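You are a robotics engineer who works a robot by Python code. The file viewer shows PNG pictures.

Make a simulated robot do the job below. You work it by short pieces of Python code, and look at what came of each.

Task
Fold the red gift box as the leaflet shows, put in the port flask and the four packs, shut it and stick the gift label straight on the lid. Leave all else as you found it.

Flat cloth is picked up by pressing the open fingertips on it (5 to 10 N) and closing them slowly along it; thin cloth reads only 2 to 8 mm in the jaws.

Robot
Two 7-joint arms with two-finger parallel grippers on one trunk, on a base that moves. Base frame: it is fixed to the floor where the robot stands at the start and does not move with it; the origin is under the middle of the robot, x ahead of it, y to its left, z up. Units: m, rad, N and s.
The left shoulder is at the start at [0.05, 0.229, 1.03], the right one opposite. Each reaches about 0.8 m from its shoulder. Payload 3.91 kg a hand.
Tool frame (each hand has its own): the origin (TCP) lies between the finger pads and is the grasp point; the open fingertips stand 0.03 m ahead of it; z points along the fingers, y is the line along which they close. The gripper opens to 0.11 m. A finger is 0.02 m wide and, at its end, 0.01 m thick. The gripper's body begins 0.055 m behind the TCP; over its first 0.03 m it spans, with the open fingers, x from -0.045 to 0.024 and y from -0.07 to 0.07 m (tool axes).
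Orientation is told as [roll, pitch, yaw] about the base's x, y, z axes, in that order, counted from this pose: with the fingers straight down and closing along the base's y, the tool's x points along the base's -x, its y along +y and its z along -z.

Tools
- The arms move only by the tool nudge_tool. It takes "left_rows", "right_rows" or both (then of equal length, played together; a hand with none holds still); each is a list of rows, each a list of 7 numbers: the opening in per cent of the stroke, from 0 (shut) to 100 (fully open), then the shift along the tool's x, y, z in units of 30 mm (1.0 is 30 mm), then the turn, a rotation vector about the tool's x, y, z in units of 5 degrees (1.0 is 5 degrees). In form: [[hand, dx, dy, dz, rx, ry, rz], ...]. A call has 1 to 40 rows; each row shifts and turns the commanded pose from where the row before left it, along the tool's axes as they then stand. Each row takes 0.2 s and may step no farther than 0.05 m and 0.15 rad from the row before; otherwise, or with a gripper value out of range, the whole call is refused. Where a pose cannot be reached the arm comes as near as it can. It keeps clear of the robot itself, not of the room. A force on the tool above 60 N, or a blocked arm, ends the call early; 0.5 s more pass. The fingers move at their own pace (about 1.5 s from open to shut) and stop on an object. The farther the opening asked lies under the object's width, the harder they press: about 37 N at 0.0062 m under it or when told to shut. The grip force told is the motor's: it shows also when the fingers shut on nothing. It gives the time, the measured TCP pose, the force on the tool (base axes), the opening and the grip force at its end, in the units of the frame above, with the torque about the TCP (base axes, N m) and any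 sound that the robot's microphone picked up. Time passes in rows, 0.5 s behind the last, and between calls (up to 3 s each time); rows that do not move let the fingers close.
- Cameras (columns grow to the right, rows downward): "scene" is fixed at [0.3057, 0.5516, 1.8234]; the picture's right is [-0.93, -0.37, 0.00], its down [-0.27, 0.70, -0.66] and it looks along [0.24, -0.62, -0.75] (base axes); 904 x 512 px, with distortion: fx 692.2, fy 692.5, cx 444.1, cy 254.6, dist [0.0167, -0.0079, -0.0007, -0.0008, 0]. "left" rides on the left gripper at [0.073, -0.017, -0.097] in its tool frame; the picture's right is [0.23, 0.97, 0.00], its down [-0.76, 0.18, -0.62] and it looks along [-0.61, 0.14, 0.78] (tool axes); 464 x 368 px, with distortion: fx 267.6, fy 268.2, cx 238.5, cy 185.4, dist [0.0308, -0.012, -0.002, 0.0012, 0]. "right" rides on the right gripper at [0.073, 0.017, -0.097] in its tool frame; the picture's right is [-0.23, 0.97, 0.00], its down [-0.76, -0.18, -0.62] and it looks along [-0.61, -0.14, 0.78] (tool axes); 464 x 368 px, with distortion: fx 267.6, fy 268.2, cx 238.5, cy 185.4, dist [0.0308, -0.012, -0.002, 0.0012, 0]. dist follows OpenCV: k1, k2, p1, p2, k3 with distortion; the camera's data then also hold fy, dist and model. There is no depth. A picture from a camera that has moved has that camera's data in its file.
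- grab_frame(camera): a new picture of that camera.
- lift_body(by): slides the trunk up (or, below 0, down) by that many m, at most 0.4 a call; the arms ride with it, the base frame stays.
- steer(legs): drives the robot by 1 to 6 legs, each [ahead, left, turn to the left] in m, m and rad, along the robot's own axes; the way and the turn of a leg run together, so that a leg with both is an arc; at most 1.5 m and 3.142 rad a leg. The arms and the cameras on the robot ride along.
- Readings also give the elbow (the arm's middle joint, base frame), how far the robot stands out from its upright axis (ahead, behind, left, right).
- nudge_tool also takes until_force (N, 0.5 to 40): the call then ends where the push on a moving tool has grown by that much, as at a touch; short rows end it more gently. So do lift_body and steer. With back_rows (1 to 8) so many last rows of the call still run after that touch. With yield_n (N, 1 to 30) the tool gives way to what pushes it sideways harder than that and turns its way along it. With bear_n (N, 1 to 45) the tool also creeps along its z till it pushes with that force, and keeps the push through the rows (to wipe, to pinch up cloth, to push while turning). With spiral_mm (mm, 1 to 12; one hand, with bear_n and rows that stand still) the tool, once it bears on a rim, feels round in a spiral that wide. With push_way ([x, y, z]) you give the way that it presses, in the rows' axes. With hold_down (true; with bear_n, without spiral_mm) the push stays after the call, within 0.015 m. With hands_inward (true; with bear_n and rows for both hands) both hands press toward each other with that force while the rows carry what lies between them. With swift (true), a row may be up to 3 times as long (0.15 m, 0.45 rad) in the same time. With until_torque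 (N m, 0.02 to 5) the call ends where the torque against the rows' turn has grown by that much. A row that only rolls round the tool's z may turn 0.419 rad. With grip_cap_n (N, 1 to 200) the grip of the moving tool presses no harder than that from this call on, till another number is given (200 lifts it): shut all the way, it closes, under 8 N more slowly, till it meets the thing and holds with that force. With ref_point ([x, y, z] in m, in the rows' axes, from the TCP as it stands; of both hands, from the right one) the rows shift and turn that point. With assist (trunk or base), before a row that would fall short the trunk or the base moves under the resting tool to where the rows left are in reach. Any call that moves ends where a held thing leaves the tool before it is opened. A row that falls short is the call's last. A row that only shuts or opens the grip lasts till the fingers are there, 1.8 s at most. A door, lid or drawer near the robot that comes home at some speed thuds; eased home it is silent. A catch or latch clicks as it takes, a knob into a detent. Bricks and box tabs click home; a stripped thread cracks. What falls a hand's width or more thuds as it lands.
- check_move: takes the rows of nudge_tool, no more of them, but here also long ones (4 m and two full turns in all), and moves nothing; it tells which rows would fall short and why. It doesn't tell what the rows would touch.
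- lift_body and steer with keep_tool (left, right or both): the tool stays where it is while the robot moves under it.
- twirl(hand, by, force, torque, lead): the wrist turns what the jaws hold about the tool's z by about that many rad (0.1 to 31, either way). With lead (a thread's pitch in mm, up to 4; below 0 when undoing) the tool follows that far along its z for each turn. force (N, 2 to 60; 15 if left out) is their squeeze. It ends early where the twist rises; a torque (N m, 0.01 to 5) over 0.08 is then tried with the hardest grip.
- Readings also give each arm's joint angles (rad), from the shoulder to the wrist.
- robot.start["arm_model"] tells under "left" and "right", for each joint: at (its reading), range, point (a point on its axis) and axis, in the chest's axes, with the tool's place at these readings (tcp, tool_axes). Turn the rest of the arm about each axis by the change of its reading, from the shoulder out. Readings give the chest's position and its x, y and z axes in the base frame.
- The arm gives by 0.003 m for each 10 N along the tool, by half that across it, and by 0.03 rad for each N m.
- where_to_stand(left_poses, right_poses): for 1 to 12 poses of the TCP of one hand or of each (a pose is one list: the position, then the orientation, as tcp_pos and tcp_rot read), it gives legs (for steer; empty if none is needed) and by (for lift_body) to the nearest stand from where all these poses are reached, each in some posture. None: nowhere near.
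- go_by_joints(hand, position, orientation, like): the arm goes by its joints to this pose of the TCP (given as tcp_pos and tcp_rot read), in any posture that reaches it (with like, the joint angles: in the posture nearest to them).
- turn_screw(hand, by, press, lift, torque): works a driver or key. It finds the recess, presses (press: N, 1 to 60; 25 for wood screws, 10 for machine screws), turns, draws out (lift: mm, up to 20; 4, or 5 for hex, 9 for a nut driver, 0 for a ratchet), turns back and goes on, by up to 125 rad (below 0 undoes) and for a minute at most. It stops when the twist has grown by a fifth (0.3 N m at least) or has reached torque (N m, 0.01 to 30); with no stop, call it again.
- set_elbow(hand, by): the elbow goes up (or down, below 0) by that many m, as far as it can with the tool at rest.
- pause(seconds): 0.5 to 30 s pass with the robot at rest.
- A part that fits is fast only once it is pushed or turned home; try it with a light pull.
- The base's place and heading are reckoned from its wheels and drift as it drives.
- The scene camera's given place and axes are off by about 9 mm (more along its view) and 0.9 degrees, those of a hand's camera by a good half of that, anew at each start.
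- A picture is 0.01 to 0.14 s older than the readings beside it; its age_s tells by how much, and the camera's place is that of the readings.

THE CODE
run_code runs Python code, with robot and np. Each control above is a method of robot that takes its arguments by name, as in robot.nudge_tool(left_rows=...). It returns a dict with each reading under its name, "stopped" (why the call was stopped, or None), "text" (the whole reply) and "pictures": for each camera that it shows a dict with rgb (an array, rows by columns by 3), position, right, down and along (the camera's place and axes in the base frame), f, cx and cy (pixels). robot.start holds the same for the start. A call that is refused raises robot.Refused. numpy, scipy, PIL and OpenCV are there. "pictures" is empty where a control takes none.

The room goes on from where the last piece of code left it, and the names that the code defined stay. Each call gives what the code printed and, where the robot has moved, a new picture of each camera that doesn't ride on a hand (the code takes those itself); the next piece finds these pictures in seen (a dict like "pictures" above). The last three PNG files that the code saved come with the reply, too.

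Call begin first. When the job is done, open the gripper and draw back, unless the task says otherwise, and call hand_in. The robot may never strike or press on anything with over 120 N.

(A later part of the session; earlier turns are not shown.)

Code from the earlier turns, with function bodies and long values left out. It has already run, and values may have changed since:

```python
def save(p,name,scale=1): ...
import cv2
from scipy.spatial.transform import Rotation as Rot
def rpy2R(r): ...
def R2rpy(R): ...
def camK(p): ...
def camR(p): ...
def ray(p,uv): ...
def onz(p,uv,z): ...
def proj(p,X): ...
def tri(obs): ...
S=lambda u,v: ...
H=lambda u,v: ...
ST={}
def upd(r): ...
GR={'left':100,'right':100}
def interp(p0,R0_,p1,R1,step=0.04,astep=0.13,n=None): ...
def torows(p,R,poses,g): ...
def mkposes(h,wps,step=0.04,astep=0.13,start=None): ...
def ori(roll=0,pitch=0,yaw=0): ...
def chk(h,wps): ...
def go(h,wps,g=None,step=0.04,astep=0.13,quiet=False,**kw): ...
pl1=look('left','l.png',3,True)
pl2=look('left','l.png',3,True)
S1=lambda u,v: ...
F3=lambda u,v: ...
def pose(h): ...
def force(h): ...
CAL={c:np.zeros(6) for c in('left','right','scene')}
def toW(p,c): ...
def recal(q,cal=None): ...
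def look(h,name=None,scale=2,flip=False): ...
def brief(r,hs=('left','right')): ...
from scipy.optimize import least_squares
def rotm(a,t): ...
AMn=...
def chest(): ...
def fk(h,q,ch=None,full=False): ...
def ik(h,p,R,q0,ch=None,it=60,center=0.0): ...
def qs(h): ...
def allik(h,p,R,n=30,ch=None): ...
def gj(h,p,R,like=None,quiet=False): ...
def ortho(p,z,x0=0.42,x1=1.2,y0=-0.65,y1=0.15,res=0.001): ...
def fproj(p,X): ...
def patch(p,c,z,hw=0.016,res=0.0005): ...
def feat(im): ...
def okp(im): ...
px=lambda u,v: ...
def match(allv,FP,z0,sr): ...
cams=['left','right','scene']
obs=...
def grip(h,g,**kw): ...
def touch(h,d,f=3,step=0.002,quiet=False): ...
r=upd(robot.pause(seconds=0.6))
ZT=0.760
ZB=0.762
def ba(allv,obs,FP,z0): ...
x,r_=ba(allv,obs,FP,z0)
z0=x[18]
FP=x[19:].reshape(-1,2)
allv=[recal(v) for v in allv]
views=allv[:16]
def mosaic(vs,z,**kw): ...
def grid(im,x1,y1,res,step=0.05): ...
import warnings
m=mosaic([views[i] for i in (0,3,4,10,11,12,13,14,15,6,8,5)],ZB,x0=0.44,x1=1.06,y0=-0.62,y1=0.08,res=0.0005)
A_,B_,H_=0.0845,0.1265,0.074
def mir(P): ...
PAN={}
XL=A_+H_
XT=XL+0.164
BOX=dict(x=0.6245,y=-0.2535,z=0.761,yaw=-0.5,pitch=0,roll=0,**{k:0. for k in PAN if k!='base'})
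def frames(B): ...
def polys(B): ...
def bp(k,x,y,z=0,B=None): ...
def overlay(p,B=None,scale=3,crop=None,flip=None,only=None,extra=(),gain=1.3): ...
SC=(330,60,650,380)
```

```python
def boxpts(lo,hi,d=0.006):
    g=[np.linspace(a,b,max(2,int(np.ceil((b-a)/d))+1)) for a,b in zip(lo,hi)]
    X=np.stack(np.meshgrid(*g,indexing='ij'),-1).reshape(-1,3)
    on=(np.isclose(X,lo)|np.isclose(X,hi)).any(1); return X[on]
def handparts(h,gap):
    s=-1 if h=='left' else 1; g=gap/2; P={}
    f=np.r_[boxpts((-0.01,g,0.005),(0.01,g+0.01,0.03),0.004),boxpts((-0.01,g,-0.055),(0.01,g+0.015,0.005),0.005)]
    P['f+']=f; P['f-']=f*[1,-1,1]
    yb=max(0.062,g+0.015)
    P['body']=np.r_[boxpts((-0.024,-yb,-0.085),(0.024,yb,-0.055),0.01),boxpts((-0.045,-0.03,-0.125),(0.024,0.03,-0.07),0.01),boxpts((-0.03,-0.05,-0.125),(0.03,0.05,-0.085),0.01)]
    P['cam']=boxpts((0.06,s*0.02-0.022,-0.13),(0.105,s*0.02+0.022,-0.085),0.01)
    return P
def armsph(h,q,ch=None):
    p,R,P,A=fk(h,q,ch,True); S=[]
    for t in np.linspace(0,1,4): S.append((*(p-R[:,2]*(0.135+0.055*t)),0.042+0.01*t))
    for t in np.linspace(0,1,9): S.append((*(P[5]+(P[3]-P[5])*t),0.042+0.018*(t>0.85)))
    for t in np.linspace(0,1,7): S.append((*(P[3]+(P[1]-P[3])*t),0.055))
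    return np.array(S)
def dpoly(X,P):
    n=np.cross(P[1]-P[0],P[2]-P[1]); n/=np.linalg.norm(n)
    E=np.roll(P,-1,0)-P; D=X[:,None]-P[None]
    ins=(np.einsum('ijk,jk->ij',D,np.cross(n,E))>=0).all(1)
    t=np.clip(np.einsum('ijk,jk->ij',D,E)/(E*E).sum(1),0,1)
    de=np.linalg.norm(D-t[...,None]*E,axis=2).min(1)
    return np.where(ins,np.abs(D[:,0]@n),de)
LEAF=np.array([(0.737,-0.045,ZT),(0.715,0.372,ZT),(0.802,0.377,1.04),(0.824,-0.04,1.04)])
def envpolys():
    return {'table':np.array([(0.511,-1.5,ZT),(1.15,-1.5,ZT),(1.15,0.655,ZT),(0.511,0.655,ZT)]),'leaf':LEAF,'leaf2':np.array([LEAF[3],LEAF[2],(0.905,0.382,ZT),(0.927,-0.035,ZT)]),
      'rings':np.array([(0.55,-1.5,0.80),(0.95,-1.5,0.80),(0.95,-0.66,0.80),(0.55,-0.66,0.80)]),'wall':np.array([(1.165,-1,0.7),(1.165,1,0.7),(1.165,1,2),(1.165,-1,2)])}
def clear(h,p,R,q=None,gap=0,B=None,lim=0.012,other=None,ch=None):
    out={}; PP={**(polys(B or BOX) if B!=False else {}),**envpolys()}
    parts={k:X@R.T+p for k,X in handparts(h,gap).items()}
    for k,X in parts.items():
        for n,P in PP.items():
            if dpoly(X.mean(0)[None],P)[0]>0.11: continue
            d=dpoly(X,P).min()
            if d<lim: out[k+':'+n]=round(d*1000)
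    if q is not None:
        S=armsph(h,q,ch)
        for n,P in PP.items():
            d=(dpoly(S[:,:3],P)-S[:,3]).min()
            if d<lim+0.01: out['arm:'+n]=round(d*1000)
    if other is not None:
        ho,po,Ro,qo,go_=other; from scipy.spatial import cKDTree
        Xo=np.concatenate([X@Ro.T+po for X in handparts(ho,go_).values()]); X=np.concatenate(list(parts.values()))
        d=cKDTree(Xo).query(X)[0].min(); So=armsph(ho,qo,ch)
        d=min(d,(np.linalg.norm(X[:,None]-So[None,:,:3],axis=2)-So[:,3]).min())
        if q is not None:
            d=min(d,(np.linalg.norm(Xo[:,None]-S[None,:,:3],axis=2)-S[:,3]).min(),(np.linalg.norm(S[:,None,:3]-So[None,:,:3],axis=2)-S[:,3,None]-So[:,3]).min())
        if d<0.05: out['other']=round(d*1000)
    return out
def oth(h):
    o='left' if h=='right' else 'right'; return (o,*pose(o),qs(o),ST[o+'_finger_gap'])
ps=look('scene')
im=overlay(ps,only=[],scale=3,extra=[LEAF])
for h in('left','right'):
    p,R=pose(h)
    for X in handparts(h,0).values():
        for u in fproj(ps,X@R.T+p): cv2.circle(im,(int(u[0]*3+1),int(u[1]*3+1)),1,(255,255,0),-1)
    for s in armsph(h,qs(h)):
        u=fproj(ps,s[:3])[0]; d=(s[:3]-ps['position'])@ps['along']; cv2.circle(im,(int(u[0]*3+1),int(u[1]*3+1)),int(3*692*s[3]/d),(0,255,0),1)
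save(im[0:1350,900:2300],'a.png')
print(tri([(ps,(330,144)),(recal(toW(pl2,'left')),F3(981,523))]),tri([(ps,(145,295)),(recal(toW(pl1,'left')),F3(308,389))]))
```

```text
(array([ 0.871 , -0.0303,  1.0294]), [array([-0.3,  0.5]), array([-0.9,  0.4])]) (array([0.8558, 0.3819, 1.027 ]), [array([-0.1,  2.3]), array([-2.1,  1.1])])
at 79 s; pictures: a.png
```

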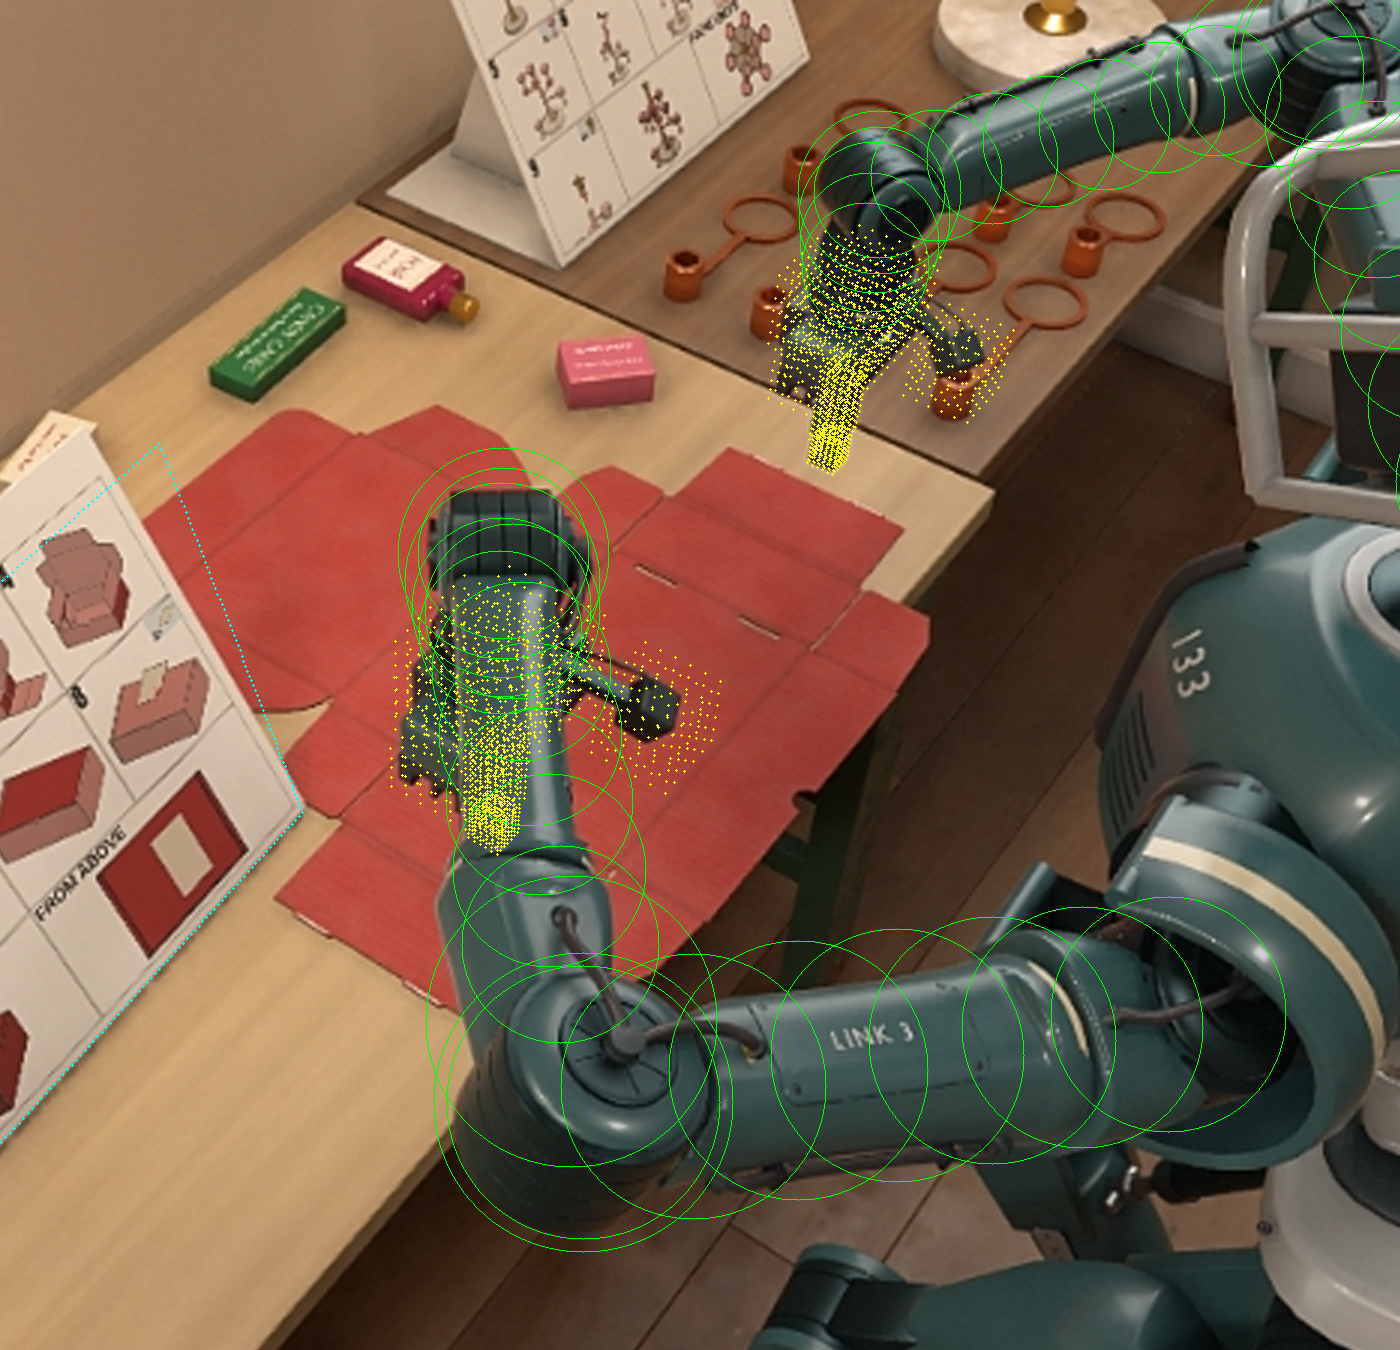

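```python
LEAF[2]=(0.856,0.382,1.03); LEAF[3]=(0.871,-0.03,1.03)
_hp=handparts
def handparts(h,gap):
    P=_hp(h,gap); s=-1 if h=='left' else 1
    P['cam']=boxpts((0.063,s*0.019-0.018,-0.125),(0.098,s*0.019+0.018,-0.088),0.01); return P
def unit(v): v=np.array(v,float); return v/np.linalg.norm(v)
def orient(z,xh):
    z=unit(z); x=unit(np.array(xh,float)-z*(z@np.array(xh,float))); return np.c_[x,np.cross(z,x),z]
def tip(t,R): return (np.array(t,float)-0.03*R[:,2],R)
def tippos(h): p,R=pose(h); return p+0.03*R[:,2]
def sim(h,poses,gap=0,Bs=None,q0=None,every=1,other='now',lim=0.012,ch=None):
    q=qs(h) if q0 is None else q0; o=oth(h) if other=='now' else other; m=AMn[h]
    for i,(p,R) in enumerate(poses):
        q,e=ik(h,np.array(p,float),R,q,ch,center=0.05,it=40)
        if i%every==0 or i==len(poses)-1 or e>1e-3:
            mg=np.minimum(q-m['rng'][:,0],m['rng'][:,1]-q)
            print(i,np.round(p,3),'ERR %.3f'%e if e>1e-3 else '','j%d %.2f'%(mg.argmin()+1,mg.min()),clear(h,p,R,q,gap,None if Bs is None else Bs[i],lim,o,ch))
    return q
def liftB(th):
    B=dict(BOX); B['pitch']=th; B['back']=th
    B['x']=0.709-A_*np.cos(np.radians(th)); B['z']=0.761+A_*np.sin(np.radians(th)); return B
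Rh=ori(0,-10,0); hold=tip((0.757,-0.31,0.768),Rh)
qr=sim('right',mkposes('right',[(hold[0]+[0,0,0.05],Rh),hold]),gap=0.07,every=3)
for th in(40,50,60): print(th,clear('right',*hold,qr,0.07,liftB(th)))
Rl=ori(0,-62,-30)
pre=[((0.44,-0.08,0.92),ori(0,-35,-20)),tip((0.44,-0.20,0.80),Rl),tip((0.445,-0.21,0.725),Rl),tip((0.49,-0.23,0.725),Rl)]
ql=sim('left',mkposes('left',pre),every=2,other=('right',*hold,qr,0.07))
ths=np.arange(0,58,5); arc=[tip((0.709-0.215*np.cos(np.radians(t-5)),-0.23,0.761+0.215*np.sin(np.radians(t-5))),Rl) for t in ths]
sim('left',arc,Bs=[liftB(t) for t in ths],q0=ql,other=('right',*hold,qr,0.07))
chk('left',pre+arc)
```

```text
0 [ 0.61  -0.427  0.889]  j3 0.62 {}
3 [ 0.695 -0.357  0.864]  j6 0.63 {}
6 [ 0.752 -0.31   0.823]  j2 0.58 {}
7 [ 0.752 -0.31   0.798]  j2 0.57 {'f+:back': 5, 'f+:table': 6, 'f-:back': 5, 'f-:table': 6}
40 {'f+:back': 5, 'f+:table': 6, 'f-:back': 5, 'f-:table': 6}
50 {'f+:back': 5, 'f+:table': 6, 'f-:back': 5, 'f-:table': 6}
60 {'f+:back': 5, 'f+:table': 6, 'f-:back': 5, 'f-:table': 6, 'cam:base': 0, 'cam:front': 10, 'arm:front': 10, 'arm:eFR': 2}
0 [ 0.533 -0.012  0.943]  j4 0.42 {}
2 [ 0.496 -0.039  0.934]  j4 0.14 {}
3 [ 0.477 -0.053  0.929] ERR 0.005 j4 0.03 {}
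4 [ 0.459 -0.066  0.925] ERR 0.036 j4 0.03 {}
5 [ 0.44 -0.08  0.92] ERR 0.066 j4 0.03 {}
6 [ 0.434 -0.107  0.894] ERR 0.088 j4 0.03 {}
7 [ 0.429 -0.133  0.867] ERR 0.099 j4 0.03 {}
8 [ 0.423 -0.16   0.841] ERR 0.090 j3 0.03 {}
9 [ 0.417 -0.187  0.814] ERR 0.064 j3 0.03 {}
10 [ 0.42  -0.192  0.777] ERR 0.051 j3 0.03 {}
11 [ 0.422 -0.197  0.739] ERR 0.056 j3 0.03 {}
12 [ 0.445 -0.207  0.739] ERR 0.055 j3 0.03 {}
13 [ 0.467 -0.217  0.739] ERR 0.055 j3 0.03 {'f+:front': 6, 'f-:front': 9}
0 [ 0.472 -0.217  0.756] ERR 0.049 j3 0.03 {'f+:front': 0, 'f+:table': 11, 'f-:front': 0}
1 [ 0.471 -0.217  0.775] ERR 0.041 j3 0.03 {'f+:front': 0, 'f+:table': 11, 'f-:front': 0}
2 [ 0.472 -0.217  0.794] ERR 0.034 j3 0.03 {'f+:front': 0, 'f-:front': 0}
3 [ 0.474 -0.217  0.812] ERR 0.031 j3 0.03 {'f+:front': 0, 'f-:front': 1}
4 [ 0.478 -0.217  0.831] ERR 0.031 j3 0.03 {'f+:front': 0, 'f-:front': 4}
5 [ 0.484 -0.217  0.849] ERR 0.033 j3 0.03 {'f+:front': 2, 'f-:front': 6}
6 [ 0.491 -0.217  0.866] ERR 0.035 j3 0.03 {'f+:front': 5, 'f-:front': 8}
7 [ 0.5   -0.217  0.883] ERR 0.025 j4 0.03 {'f+:front': 6, 'f-:front': 9}
8 [ 0.51  -0.217  0.898] ERR 0.019 j4 0.03 {'f+:front': 6, 'f-:front': 9}
9 [ 0.521 -0.217  0.913] ERR 0.012 j4 0.03 {'f+:front': 6, 'f-:front': 10}
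10 [ 0.534 -0.217  0.927] ERR 0.003 j4 0.03 {'f+:front': 6, 'f-:front': 10}
11 [ 0.548 -0.217  0.94 ]  j4 0.06 {'f+:front': 6, 'f-:front': 10}
26 left hand would fall short: row 5, 6, 7, 8, 9, 10, 11, 12 (row 5: joint 4 at its end (1 is at the shoulder); short by 0.023 m and 0.105 rad; another posture of the arm reaches the last pose; with assist the robot looks for a place from which the rows are in reach)
at 79 s; pictures: scene
```

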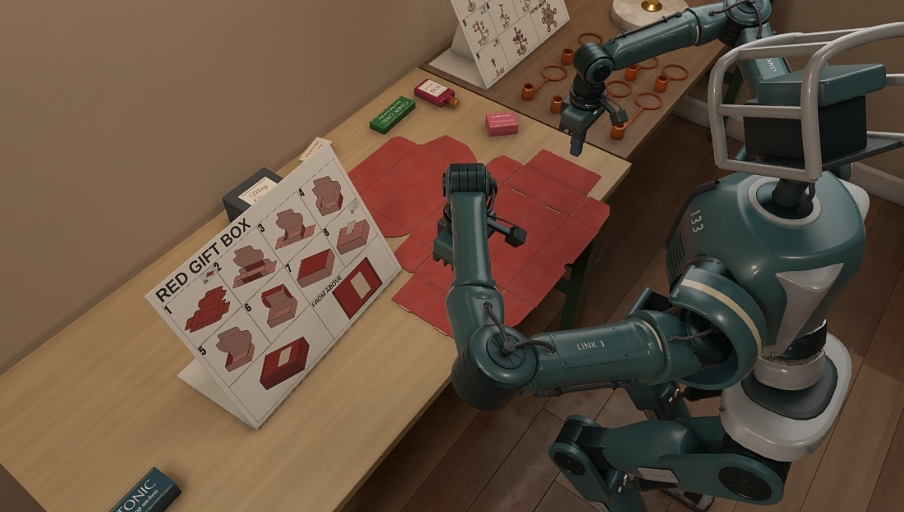

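```python
c0,CR=chest()
for dz,dx in((0.12,0),(0.12,-0.04)):
    ch=(c0+[dx,0,dz],CR); print('---',dz,dx)
    Rh=ori(0,-10,0); hold=tip((0.757,-0.31,0.768),Rh)
    qr=sim('right',[hold],gap=0.07,ch=ch,other=None)
    for th in(50,55): print(th,clear('right',*hold,qr,0.07,liftB(th),ch=ch))
    Rl=ori(0,-62,-35)
    pre=[((0.47,-0.15,0.92),ori(0,-25,-30)),tip((0.44,-0.24,0.80),Rl),tip((0.445,-0.24,0.725),Rl),tip((0.49,-0.25,0.725),Rl)]
    ql=sim('left',mkposes('left',pre),every=3,other=('right',*hold,qr,0.07),ch=ch)
    ths=np.arange(0,58,11); arc=[tip((0.709-0.215*np.cos(np.radians(t-5)),-0.25,0.761+0.215*np.sin(np.radians(t-5))),Rl) for t in ths]
    sim('left',arc,Bs=[liftB(t) for t in ths],q0=ql,other=('right',*hold,qr,0.07),ch=ch)
```

```text
--- 0.12 0
0 [ 0.752 -0.31   0.798]  j2 0.46 {'f+:back': 5, 'f+:table': 6, 'f-:back': 5, 'f-:table': 6}
50 {'f+:back': 5, 'f+:table': 6, 'f-:back': 5, 'f-:table': 6}
55 {'f+:back': 5, 'f+:table': 6, 'f-:back': 5, 'f-:table': 6, 'cam:base': 5}
0 [ 0.538 -0.024  0.943]  j4 0.41 {}
3 [ 0.497 -0.1    0.929]  j4 0.15 {}
6 [ 0.461 -0.162  0.902] ERR 0.006 j4 0.03 {}
7 [ 0.453 -0.175  0.885] ERR 0.009 j4 0.03 {}
8 [ 0.444 -0.187  0.867] ERR 0.035 j4 0.03 {}
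9 [ 0.436 -0.2    0.849] ERR 0.046 j3 0.03 {}
10 [ 0.427 -0.212  0.832] ERR 0.060 j3 0.03 {}
11 [ 0.418 -0.225  0.814] ERR 0.076 j3 0.03 {}
12 [ 0.421 -0.225  0.777] ERR 0.095 j3 0.03 {}
13 [ 0.423 -0.225  0.739] ERR 0.113 j3 0.03 {}
14 [ 0.446 -0.23   0.739] ERR 0.112 j3 0.03 {}
15 [ 0.468 -0.235  0.739] ERR 0.112 j3 0.03 {'f+:front': 4, 'f-:front': 8, 'body:front': 6}
0 [ 0.473 -0.235  0.756] ERR 0.105 j3 0.03 {'f+:front': 0, 'f+:table': 11, 'f-:front': 0, 'body:front': 8}
1 [ 0.473 -0.235  0.798] ERR 0.087 j3 0.03 {'f+:front': 0, 'f-:front': 0, 'body:front': 9}
2 [ 0.482 -0.235  0.838] ERR 0.071 j3 0.03 {'f+:front': 0, 'f-:front': 4}
3 [ 0.497 -0.235  0.876] ERR 0.061 j3 0.03 {'f+:front': 5, 'f-:front': 9}
4 [ 0.52  -0.235  0.91 ] ERR 0.057 j3 0.03 {'f+:front': 6, 'f-:front': 10}
5 [ 0.549 -0.235  0.94 ] ERR 0.057 j3 0.03 {'f+:front': 6, 'f-:front': 11}
--- 0.12 -0.04
0 [ 0.752 -0.31   0.798] ERR 0.007 j4 0.03 {'f+:back': 5, 'f+:table': 6, 'f-:back': 5, 'f-:table': 6}
50 {'f+:back': 5, 'f+:table': 6, 'f-:back': 5, 'f-:table': 6}
55 {'f+:back': 5, 'f+:table': 6, 'f-:back': 5, 'f-:table': 6, 'cam:base': 5, 'arm:front': 21}
0 [ 0.538 -0.024  0.943]  j4 0.57 {}
3 [ 0.497 -0.1    0.929]  j4 0.30 {}
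6 [ 0.461 -0.162  0.902]  j4 0.13 {}
8 [ 0.444 -0.187  0.867] ERR 0.012 j5 0.03 {}
9 [ 0.436 -0.2    0.849] ERR 0.038 j5 0.03 {}
10 [ 0.427 -0.212  0.832] ERR 0.051 j5 0.03 {}
11 [ 0.418 -0.225  0.814] ERR 0.064 j5 0.03 {}
12 [ 0.421 -0.225  0.777] ERR 0.066 j5 0.03 {}
13 [ 0.423 -0.225  0.739] ERR 0.068 j5 0.03 {}
14 [ 0.446 -0.23   0.739] ERR 0.062 j5 0.03 {}
15 [ 0.468 -0.235  0.739] ERR 0.057 j5 0.03 {'f+:front': 4, 'f-:front': 8, 'body:front': 6}
0 [ 0.473 -0.235  0.756] ERR 0.054 j5 0.03 {'f+:front': 0, 'f+:table': 11, 'f-:front': 0, 'body:front': 8}
1 [ 0.473 -0.235  0.798] ERR 0.051 j5 0.03 {'f+:front': 0, 'f-:front': 0, 'body:front': 9}
2 [ 0.482 -0.235  0.838] ERR 0.045 j5 0.03 {'f+:front': 0, 'f-:front': 4}
3 [ 0.497 -0.235  0.876] ERR 0.036 j5 0.03 {'f+:front': 5, 'f-:front': 9}
4 [ 0.52  -0.235  0.91 ] ERR 0.026 j5 0.03 {'f+:front': 6, 'f-:front': 10}
5 [ 0.549 -0.235  0.94 ] ERR 0.028 j5 0.03 {'f+:front': 6, 'f-:front': 11}
at 79 s; pictures: none, as the robot has not moved
```

```python
for dz in(0,0.1):
  ch=(c0+[0,0,dz],CR)
  for nm,Rl in (('a',ori(0,-62,-35)),('b',ori(0,-50,-55))):
    for t in((0.445,-0.24,0.725),(0.57,-0.25,0.92)):
        print(dz,nm,t)
        for o in allik('left',*tip(t,Rl),n=25,ch=ch)[:4]: print('   ',round(o[0],2),np.round(o[1],2),o[2])
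print(AMn['left']['rng'])
```

```text
0 a (0.445, -0.24, 0.725)
    0.09 [ 0.27  0.72 -1.4   2.42  2.64  1.08 -2.09] [0.2553 0.1689 0.7967]
    0.09 [ 0.76  0.69 -1.88  2.42  2.63  1.26 -1.73] [0.355  0.1634 0.8477]
    0.09 [-0.81 -0.29 -0.37  2.42  0.28 -0.82 -0.87] [-0.0144 -0.1158  0.8169]
    0.09 [ 1.    0.61 -2.11  2.42 -0.49 -1.37  1.6 ] [0.4027 0.1435 0.8813]
0 a (0.57, -0.25, 0.92)
    0.1 [ 2.09  0.55 -2.11  2.42 -2.73  0.96 -1.3 ] [0.4283 0.1289 1.1598]
    0.1 [ 1.56  0.68 -1.6   2.42 -2.65  1.17 -1.78] [0.4393 0.1607 1.0289]
    0.1 [ 1.52  0.68 -1.56  2.42  0.49 -1.18  1.33] [0.439  0.1608 1.0199]
    0.1 [ 2.14  0.53 -2.15  2.42  0.4  -0.94  1.9 ] [0.4253 0.122  1.1727]
0 b (0.445, -0.24, 0.725)
    0.07 [-0.29  0.23 -0.48  2.44 -2.75  1.27  2.78] [0.1175 0.041  0.7369]
    0.07 [-0.46 -0.19 -0.29  2.44  0.34 -1.43 -0.81] [ 0.0702 -0.0855  0.753 ]
    0.07 [ 1.22  0.77 -2.03  2.44  0.01 -0.89  1.25] [0.4045 0.1829 0.9447]
    0.06 [-0.45 -0.17 -0.3   2.44 -2.8   1.43  2.35] [ 0.0714 -0.0799  0.7513]
0 b (0.57, -0.25, 0.92)
    0.27 [ 1.63  0.78 -1.52  2.24 -1.99  0.87 -2.46] [0.4208 0.1838 1.0471]
    0.27 [ 0.76  0.3  -0.56  2.24  0.88 -1.65  0.2 ] [0.4037 0.0635 0.8273]
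    0.27 [ 2.18  0.67 -2.12  2.24  1.11 -0.47  0.98] [0.4007 0.1589 1.1701]
    0.2 [ 2.4   0.52 -2.37  2.24  0.88 -0.27  1.34] [0.3837 0.1226 1.2267]
0.1 a (0.445, -0.24, 0.725)
    0.41 [-0.04  0.64 -1.18  2.1   2.43  0.72 -2.05] [0.1844 0.1508 0.8741]
    0.41 [ 0.26  0.7  -1.52  2.1   2.39  0.88 -1.79] [0.2523 0.1634 0.8916]
    0.41 [ 0.75  0.61 -2.06  2.1   2.42  1.16 -1.44] [0.3603 0.143  0.9339]
    0.41 [-0.57  0.21 -0.54  2.1  -0.04 -0.43 -0.1 ] [0.0362 0.0344 0.8673]
0.1 a (0.57, -0.25, 0.92)
    0.18 [ 0.79  0.65 -1.25  2.34  0.14 -1.15  0.97] [0.3741 0.152  0.9551]
0.1 b (0.445, -0.24, 0.725)
    0.35 [ 0.    0.67 -0.96  2.16  0.23 -0.72  0.17] [0.1982 0.1583 0.8794]
    0.35 [ 0.5   0.79 -1.53  2.16 -0.05 -0.68  0.8 ] [0.2984 0.1876 0.9312]
    0.35 [ 0.91  0.74 -1.98  2.16 -0.25 -0.73  1.26] [0.3718 0.176  0.9791]
    0.2 [-0.54 -0.2  -0.19  2.16  0.47 -1.15 -1.06] [ 0.0479 -0.086   0.8635]
0.1 b (0.57, -0.25, 0.92)
    0.3 [ 1.82  0.67 -2.11  2.21 -2.54  0.53 -1.94] [0.4351 0.1587 1.1868]
    0.3 [ 1.07  0.75 -1.3   2.21  0.83 -0.93  0.53] [0.4    0.1772 1.0234]
    0.3 [ 0.57  0.49 -0.73  2.21  0.77 -1.3   0.15] [0.3499 0.1135 0.9053]
    0.3 [ 0.27 -0.02 -0.34  2.21  0.52 -1.66 -0.33] [ 0.2872 -0.0311  0.8396]
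[[-1.1519  2.9671]
 [-0.4014  2.5656]
 [-2.5656  2.5656]
 [ 0.0349  2.5133]
 [-2.8623  2.8623]
 [-2.0071  2.0071]
 [-3.002   3.002 ]]
at 79 s; pictures: none, as the robot has not moved
```

```python
r=upd(robot.lift_body(by=0.08)); print(r['chest position'])
go('left',[((0.52,0.05,1.10),ori(0,-25,-30))])
q=qs('left'); qb=q.copy(); qb[4]+=np.pi; qb[5]*=-1; qb[6]+=np.pi; print(qb)
for s in np.linspace(0,1,5): print(fk('left',q+(qb-q)*s)[0])
r=gj('left',*pose('left'),qb)
Rl=ori(0,-60,-40)
pre=[((0.48,-0.17,0.90),ori(0,-35,-45)),tip((0.44,-0.24,0.80),Rl),tip((0.445,-0.24,0.725),Rl),tip((0.49,-0.25,0.725),Rl)]
ths=np.arange(0,56,5); arc=[tip((0.709-0.215*np.cos(np.radians(t-5)),-0.25,0.761+0.215*np.sin(np.radians(t-5))),Rl) for t in ths]
qr=sim('right',[hold],gap=0.07,other=None)
ql=sim('left',mkposes('left',pre),every=3,other=('right',*hold,qr,0.07))
sim('left',arc,Bs=[liftB(t) for t in ths],q0=ql,other=('right',*hold,qr,0.07),every=3)
chk('left',pre+arc)
```

```text
[0.0692, -0.2777, 1.1148]
t=82 stop=None
 l p=[0.5195 0.0468 1.101 ] z=[ 0.37 -0.22 -0.9 ] y=[ 0.5   0.87 -0.  ] F=[ 0.  -0.4  0. ] T=[0.02 0.01 0.02] gap=0.0 gf=25.0 q=[ 2.2  1.4 -1.7  2.2 -1.3  1.5 -2.9]
[ 2.197   1.389  -1.663   2.152   1.8396 -1.513   0.2876]
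[0.5202 0.048  1.101 ]
[ 0.5032 -0.0875  1.2257]
[ 0.5693 -0.0421  1.3408]
[0.6322 0.0425 1.2481]
[0.5203 0.0479 1.1009]
t=87 stop=None
 l p=[0.5188 0.0462 1.1016] z=[ 0.37 -0.22 -0.9 ] y=[ 0.5   0.87 -0.  ] F=[-0.8 -1.2 -0.7] T=[-0.01  0.01  0.01] gap=0.0 gf=25.9 q=[ 2.2  1.4 -1.6  2.1  1.8 -1.5  0.3]
0 [ 0.752 -0.31   0.798]  j2 0.50 {'f+:back': 5, 'f+:table': 6, 'f-:back': 5, 'f-:table': 6}
0 [0.514 0.019 1.076]  j4 0.28 {}
3 [ 0.499 -0.062  1.001]  j4 0.06 {}
4 [ 0.495 -0.089  0.976] ERR 0.001 j4 0.03 {}
5 [ 0.49  -0.116  0.95 ] ERR 0.006 j4 0.03 {}
6 [ 0.485 -0.143  0.925] ERR 0.006 j4 0.03 {}
8 [ 0.465 -0.183  0.879] ERR 0.014 j4 0.03 {}
9 [ 0.45  -0.197  0.858] ERR 0.017 j4 0.03 {}
10 [ 0.435 -0.21   0.836] ERR 0.009 j4 0.03 {}
12 [ 0.423 -0.223  0.778]  j4 0.19 {}
15 [ 0.47  -0.233  0.74 ]  j4 0.39 {'f+:front': 0, 'f-:front': 6, 'body:front': 2}
0 [ 0.475 -0.233  0.757]  j4 0.35 {'f+:front': 1, 'f+:table': 11, 'f-:front': 1, 'body:front': 3}
3 [ 0.477 -0.233  0.813]  j4 0.19 {'f+:front': 0, 'f-:front': 0, 'body:front': 5}
6 [ 0.494 -0.233  0.867]  j4 0.11 {'f+:front': 1, 'f-:front': 6, 'body:front': 8}
9 [ 0.524 -0.233  0.914]  j4 0.11 {'f+:front': 5, 'f-:front': 10}
11 [ 0.551 -0.233  0.941]  j4 0.16 {'f+:front': 5, 'f-:front': 11}
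28 left hand would fall short: row 9, 10, 11, 12 (row 9: joint 4 at its end (1 is at the shoulder); short by 0.015 m and 0.052 rad; another posture of the arm reaches the last pose; with assist the robot looks for a place from which the rows are in reach)
at 87 s; pictures: scene
```

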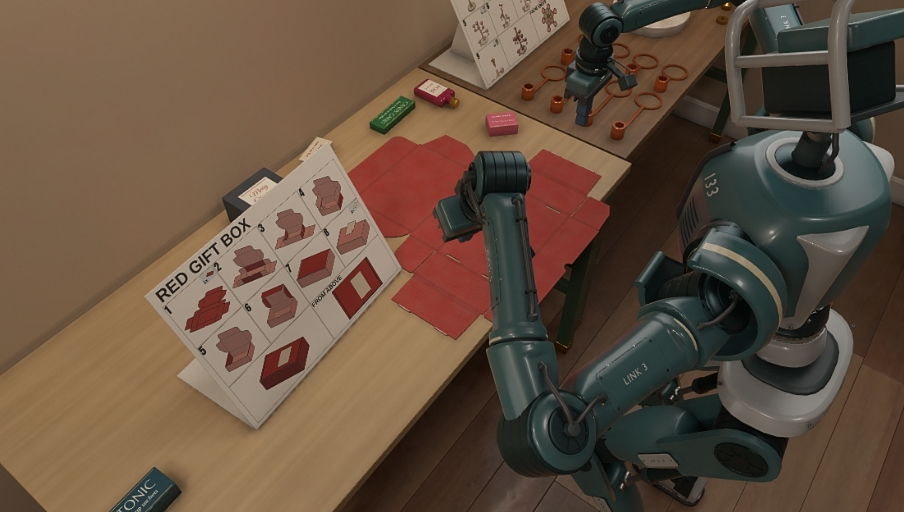

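```python
def holddown(h,f=8,way=(0,0,-1),n=5):
    p,R=pose(h); r=upd(robot.nudge_tool(**{h+'_rows':[[GR[h],0,0,0,0,0,0]]*n},bear_n=f,hold_down=True,push_way=[float(x) for x in R.T@np.array(way,float)])); brief(r,[h]); return r
Rh=ori(0,-10,0)
go('right',[tip((0.757,-0.31,0.83),Rh),tip((0.757,-0.31,0.78),Rh)],g=55)
go('right',[tip((0.757,-0.31,0.766),Rh)],step=0.005)
holddown('right',8)
Rl=ori(0,-62,-32)
pre=[((0.52,-0.17,0.89),ori(0,-15,-30)),tip((0.445,-0.25,0.79),ori(0,-30,-32)),tip((0.445,-0.26,0.722),Rl),tip((0.49,-0.26,0.722),Rl)]
arcp=lambda t:tip((0.709-0.215*np.cos(np.radians(t-5)),-0.26,0.761+0.215*np.sin(np.radians(t-5))),Rl)
ql=sim('left',mkposes('left',pre),every=2)
chk('left',pre+[arcp(t) for t in ths])
```

```text
t=90 stop=None
 r p=[ 0.754  -0.3089  0.8094] z=[ 0.18 -0.   -0.98] y=[-0.  1. -0.] F=[-0.3 -0.1  0.2] T=[-0.02 -0.03  0.02] gap=0.0603 gf=0.0 q=[ 1.6  0.1 -2.   0.9  1.7 -1.1  0.8]
t=91 stop=None
 r p=[ 0.7494 -0.3112  0.796 ] z=[ 0.18 -0.   -0.98] y=[-0.  1. -0.] F=[ 0.  -0.5 -0.9] T=[ 0.01 -0.04  0.  ] gap=0.0603 gf=0.1 q=[ 1.5  0.1 -2.   0.9  1.7 -1.1  0.8]
t=92 stop=None
 r p=[ 0.7505 -0.3123  0.7939] z=[ 0.18  0.   -0.98] y=[-0.  1.  0.] F=[-2.3 -0.4  6.9] T=[0.02 0.08 0.  ] gap=0.06 gf=0.0 q=[ 1.5  0.1 -2.   0.9  1.7 -1.1  0.8]
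0 [0.519 0.019 1.074]  j4 0.31 {}
2 [ 0.519 -0.035  1.021]  j4 0.22 {}
4 [ 0.52  -0.089  0.969]  j4 0.21 {}
6 [ 0.52  -0.143  0.916]  j4 0.27 {}
8 [ 0.498 -0.188  0.871]  j4 0.25 {}
10 [ 0.454 -0.224  0.834]  j4 0.16 {}
12 [ 0.43  -0.243  0.8  ]  j4 0.14 {}
14 [ 0.426 -0.244  0.768]  j4 0.21 {'f+:front': 12}
16 [ 0.423 -0.246  0.736]  j4 0.36 {}
18 [ 0.468 -0.246  0.736]  j4 0.42 {'f+:front': 7, 'f-:front': 11, 'body:front': 8}
31 left hand would fall short: row 17 (row 17: the arm would meet the robot's body; short by 0.003 m and 0.017 rad; another posture of the arm reaches the last pose; with assist the robot looks for a place from which the rows are in reach)
at 92 s; pictures: scene
```

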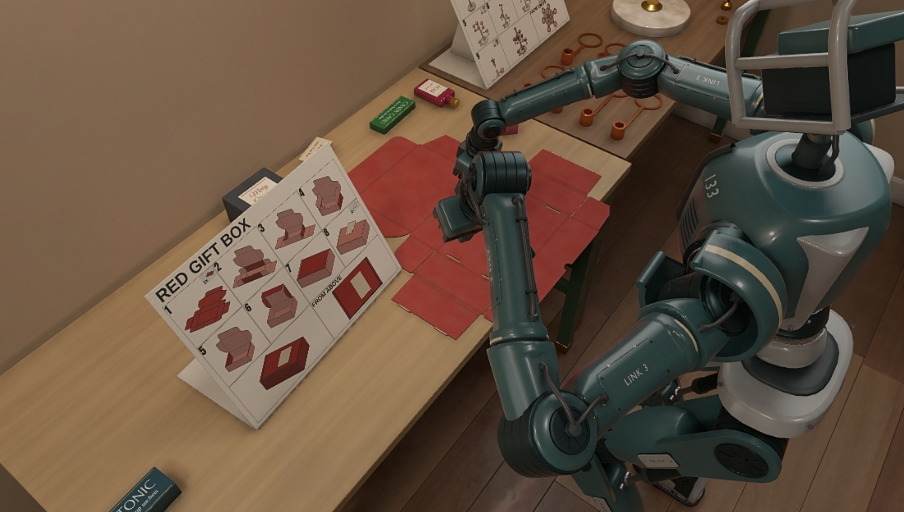

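```python
pre=[((0.52,-0.17,0.89),ori(0,-15,-30)),tip((0.445,-0.25,0.79),ori(0,-30,-32)),tip((0.452,-0.25,0.735),ori(0,-48,-36)),tip((0.49,-0.26,0.728),Rl)]
ql=sim('left',mkposes('left',pre,step=0.02)[-8:],q0=ql)
p,R=pose('left'); c=robot.check_move(left_rows=torows(p,R,mkposes('left',pre+[arcp(t) for t in ths]),0))['text']; print(c)
if 'every row' in c:
    go('left',pre)
    go('left',[arcp(t) for t in (0,5,10,15,20)],step=0.01)
    brief(upd(robot.pause(seconds=0.5)))
    save(overlay(look('scene'),liftB(20),crop=SC,scale=3),'a.png'); save(overlay(look('left'),liftB(20),scale=2),'l.png'); save(overlay(look('right'),liftB(20),scale=2),'r.png')
```

```text
0 [ 0.445 -0.232  0.827]  j4 0.15 {}
1 [ 0.432 -0.242  0.816]  j4 0.15 {}
2 [ 0.433 -0.241  0.801]  j4 0.15 {}
3 [ 0.433 -0.239  0.786]  j4 0.16 {'f+:front': 10}
4 [ 0.434 -0.238  0.77 ]  j4 0.19 {'f+:front': 7, 'f-:front': 12}
5 [ 0.434 -0.237  0.755]  j4 0.23 {}
6 [ 0.451 -0.241  0.749]  j4 0.31 {'f+:front': 5, 'f-:front': 11}
7 [ 0.468 -0.246  0.742]  j4 0.40 {'f+:front': 3, 'f-:front': 6, 'body:front': 11}
every row is in reach
t=96 stop=None
 l p=[ 0.4668 -0.2452  0.743 ] z=[ 0.75 -0.47 -0.47] y=[ 0.53  0.85 -0.  ] F=[-0.6  0.5 -0.1] T=[ 0.01 -0.02  0.01] gap=0.0 gf=26.0 q=[ 1.   0.5 -2.2  2.1 -0.5 -1.3  1.8]
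t=98 stop=None
 l p=[ 0.4768 -0.2465  0.832 ] z=[ 0.75 -0.47 -0.47] y=[ 0.53  0.85 -0.  ] F=[-0.2 -0.4 -1. ] T=[0.01 0.02 0.02] gap=0.0 gf=25.1 q=[ 1.2  0.5 -2.1  2.3 -0.3 -1.4  1.7]
t=99 stop=None
 l p=[ 0.4773 -0.2466  0.8323] z=[ 0.75 -0.47 -0.47] y=[ 0.53  0.85 -0.  ] F=[-2.6 -0.2 -1.4] T=[-0.02 -0.01  0.02] gap=0.0 gf=24.9 q=[ 1.2  0.5 -2.1  2.3 -0.3 -1.4  1.7]
 r p=[ 0.7504 -0.3115  0.7955] z=[ 0.18  0.   -0.98] y=[0. 1. 0.] F=[-1.5 -0.9  7.3] T=[ 0.03  0.06 -0.09] gap=0.06 gf=0.1 q=[ 1.5  0.1 -2.   0.9  1.7 -1.1  0.8]
at 99 s; pictures: scene, a.png, l.png, r.png
```

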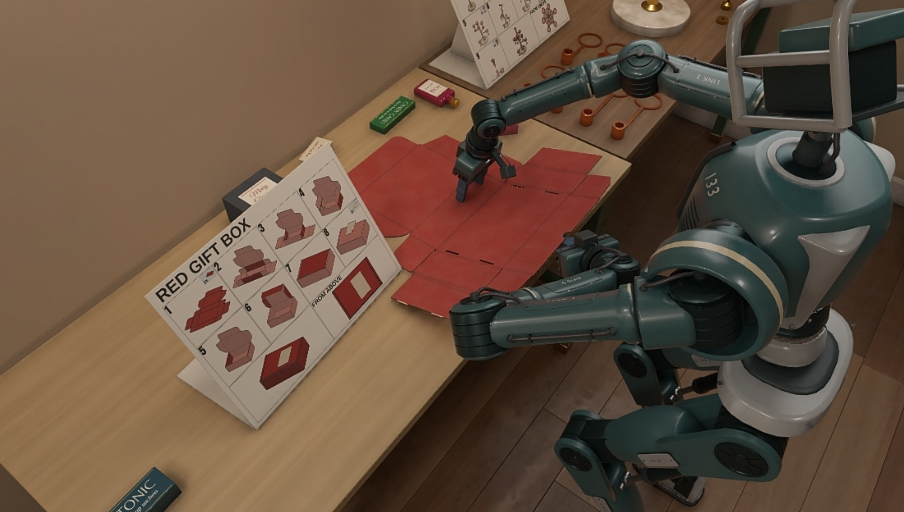

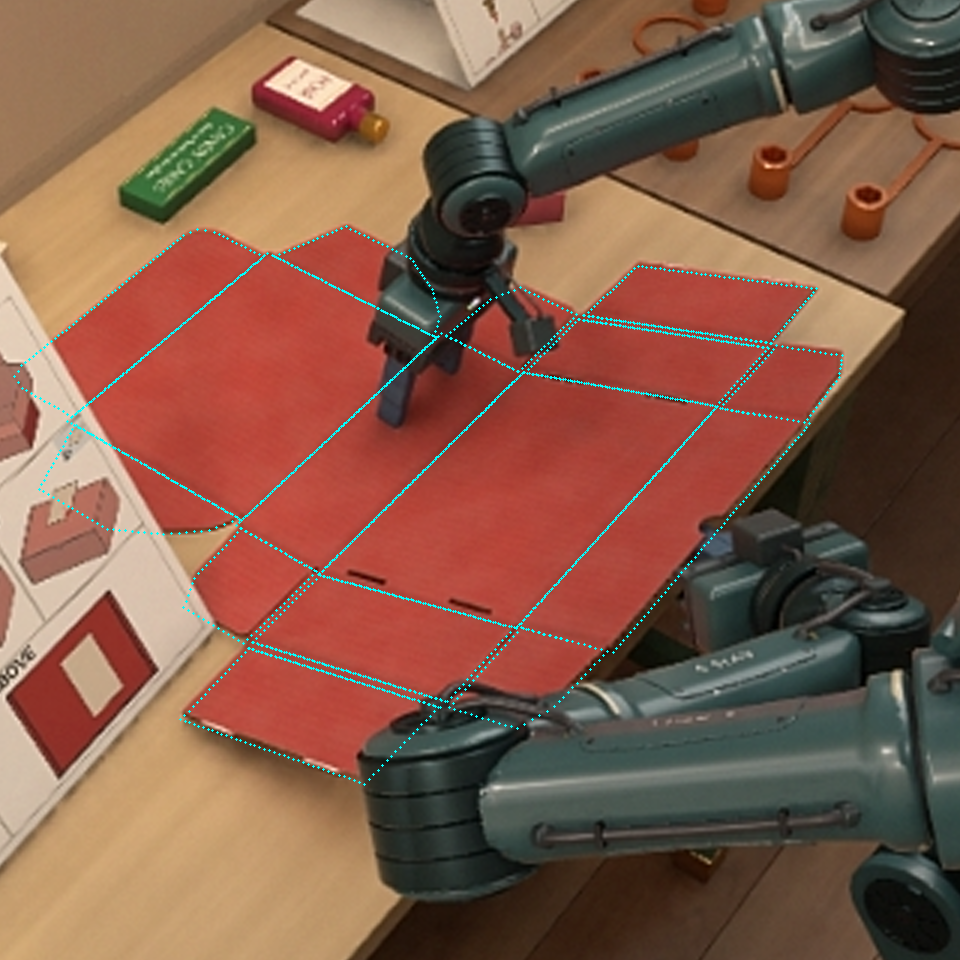

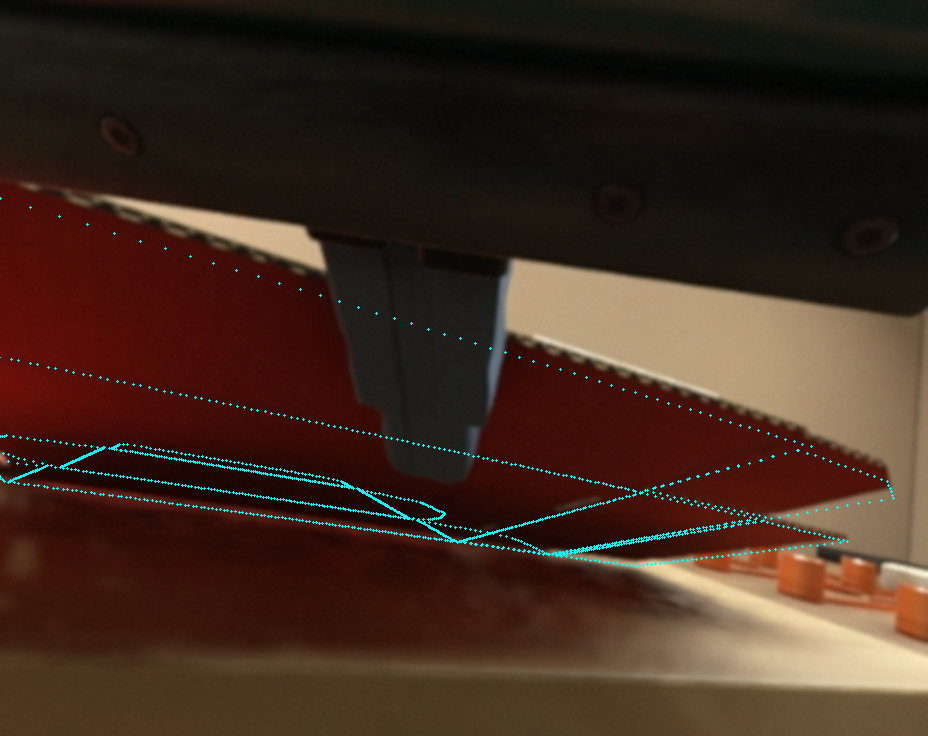

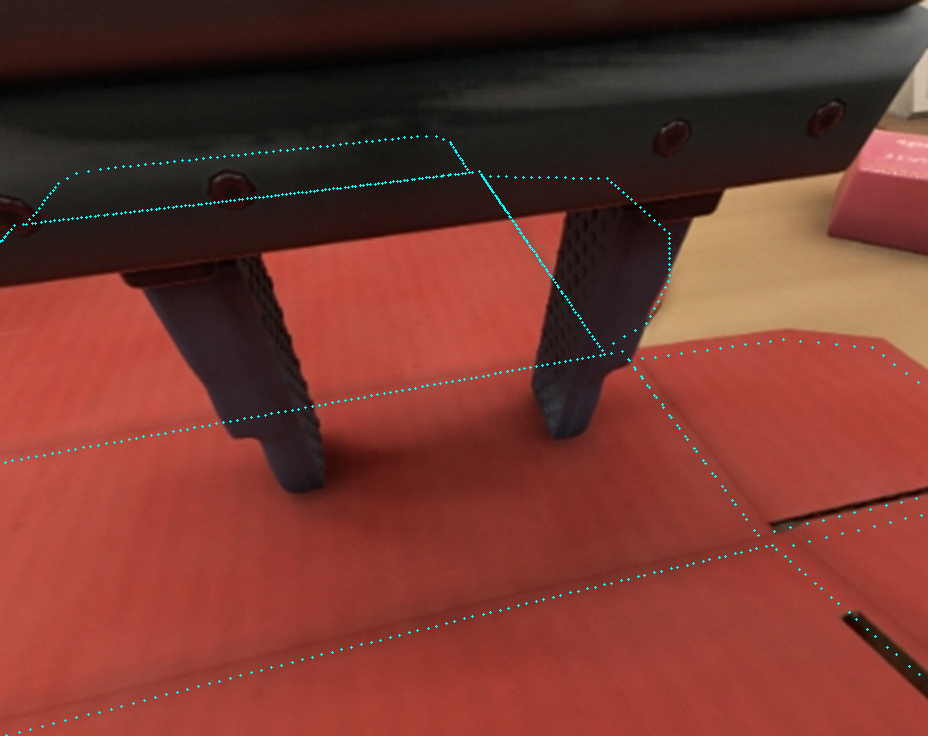

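```python
def meanF(h,s=1.0):
    r=upd(robot.pause(seconds=s)); return np.round(force(h),2)
go('left',[arcp(t) for t in (25,30,35,40)],step=0.01); print(meanF('left'))
go('left',[arcp(t) for t in (45,50,54)],step=0.01); print(meanF('left',2),force('right'))
save(overlay(look('scene'),liftB(52),crop=SC,scale=3),'a.png')
go('left',[arcp(t) for t in (45,35,25,15)],step=0.015); print(meanF('left'))
ps=look('scene');save(overlay(ps,liftB(30),crop=SC,scale=3),'b.png')
```

```text
t=101 stop=None
 l p=[ 0.5112 -0.2473  0.8975] z=[ 0.74 -0.47 -0.47] y=[0.54 0.84 0.  ] F=[-0.9 -1.6 -1.6] T=[-0.01  0.01 -0.04] gap=0.0 gf=25.1 q=[ 1.4  0.5 -1.9  2.4  0.  -1.3  1.6]
[-1.2  -0.94 -0.2 ]
t=103 stop=None
 l p=[ 0.5462 -0.2426  0.9379] z=[ 0.75 -0.47 -0.47] y=[ 0.53  0.85 -0.  ] F=[-0.9 -1.2 -1.4] T=[ 0.01  0.05 -0.01] gap=0.0 gf=25.6 q=[ 1.5  0.6 -1.8  2.4  0.2 -1.2  1.6]
[-0.97  0.15 -0.8 ] [1.2557 0.3365 6.3   ]
t=108 stop=None
 l p=[ 0.4758 -0.2477  0.8138] z=[ 0.75 -0.47 -0.47] y=[ 0.53  0.85 -0.  ] F=[-0.   0.5  0.7] T=[-0.03  0.02  0.01] gap=0.0 gf=25.3 q=[ 1.1  0.5 -2.1  2.3 -0.3 -1.3  1.7]
[-0.03  0.1  -0.8 ]
at 110 s; pictures: scene, a.png, b.png
```

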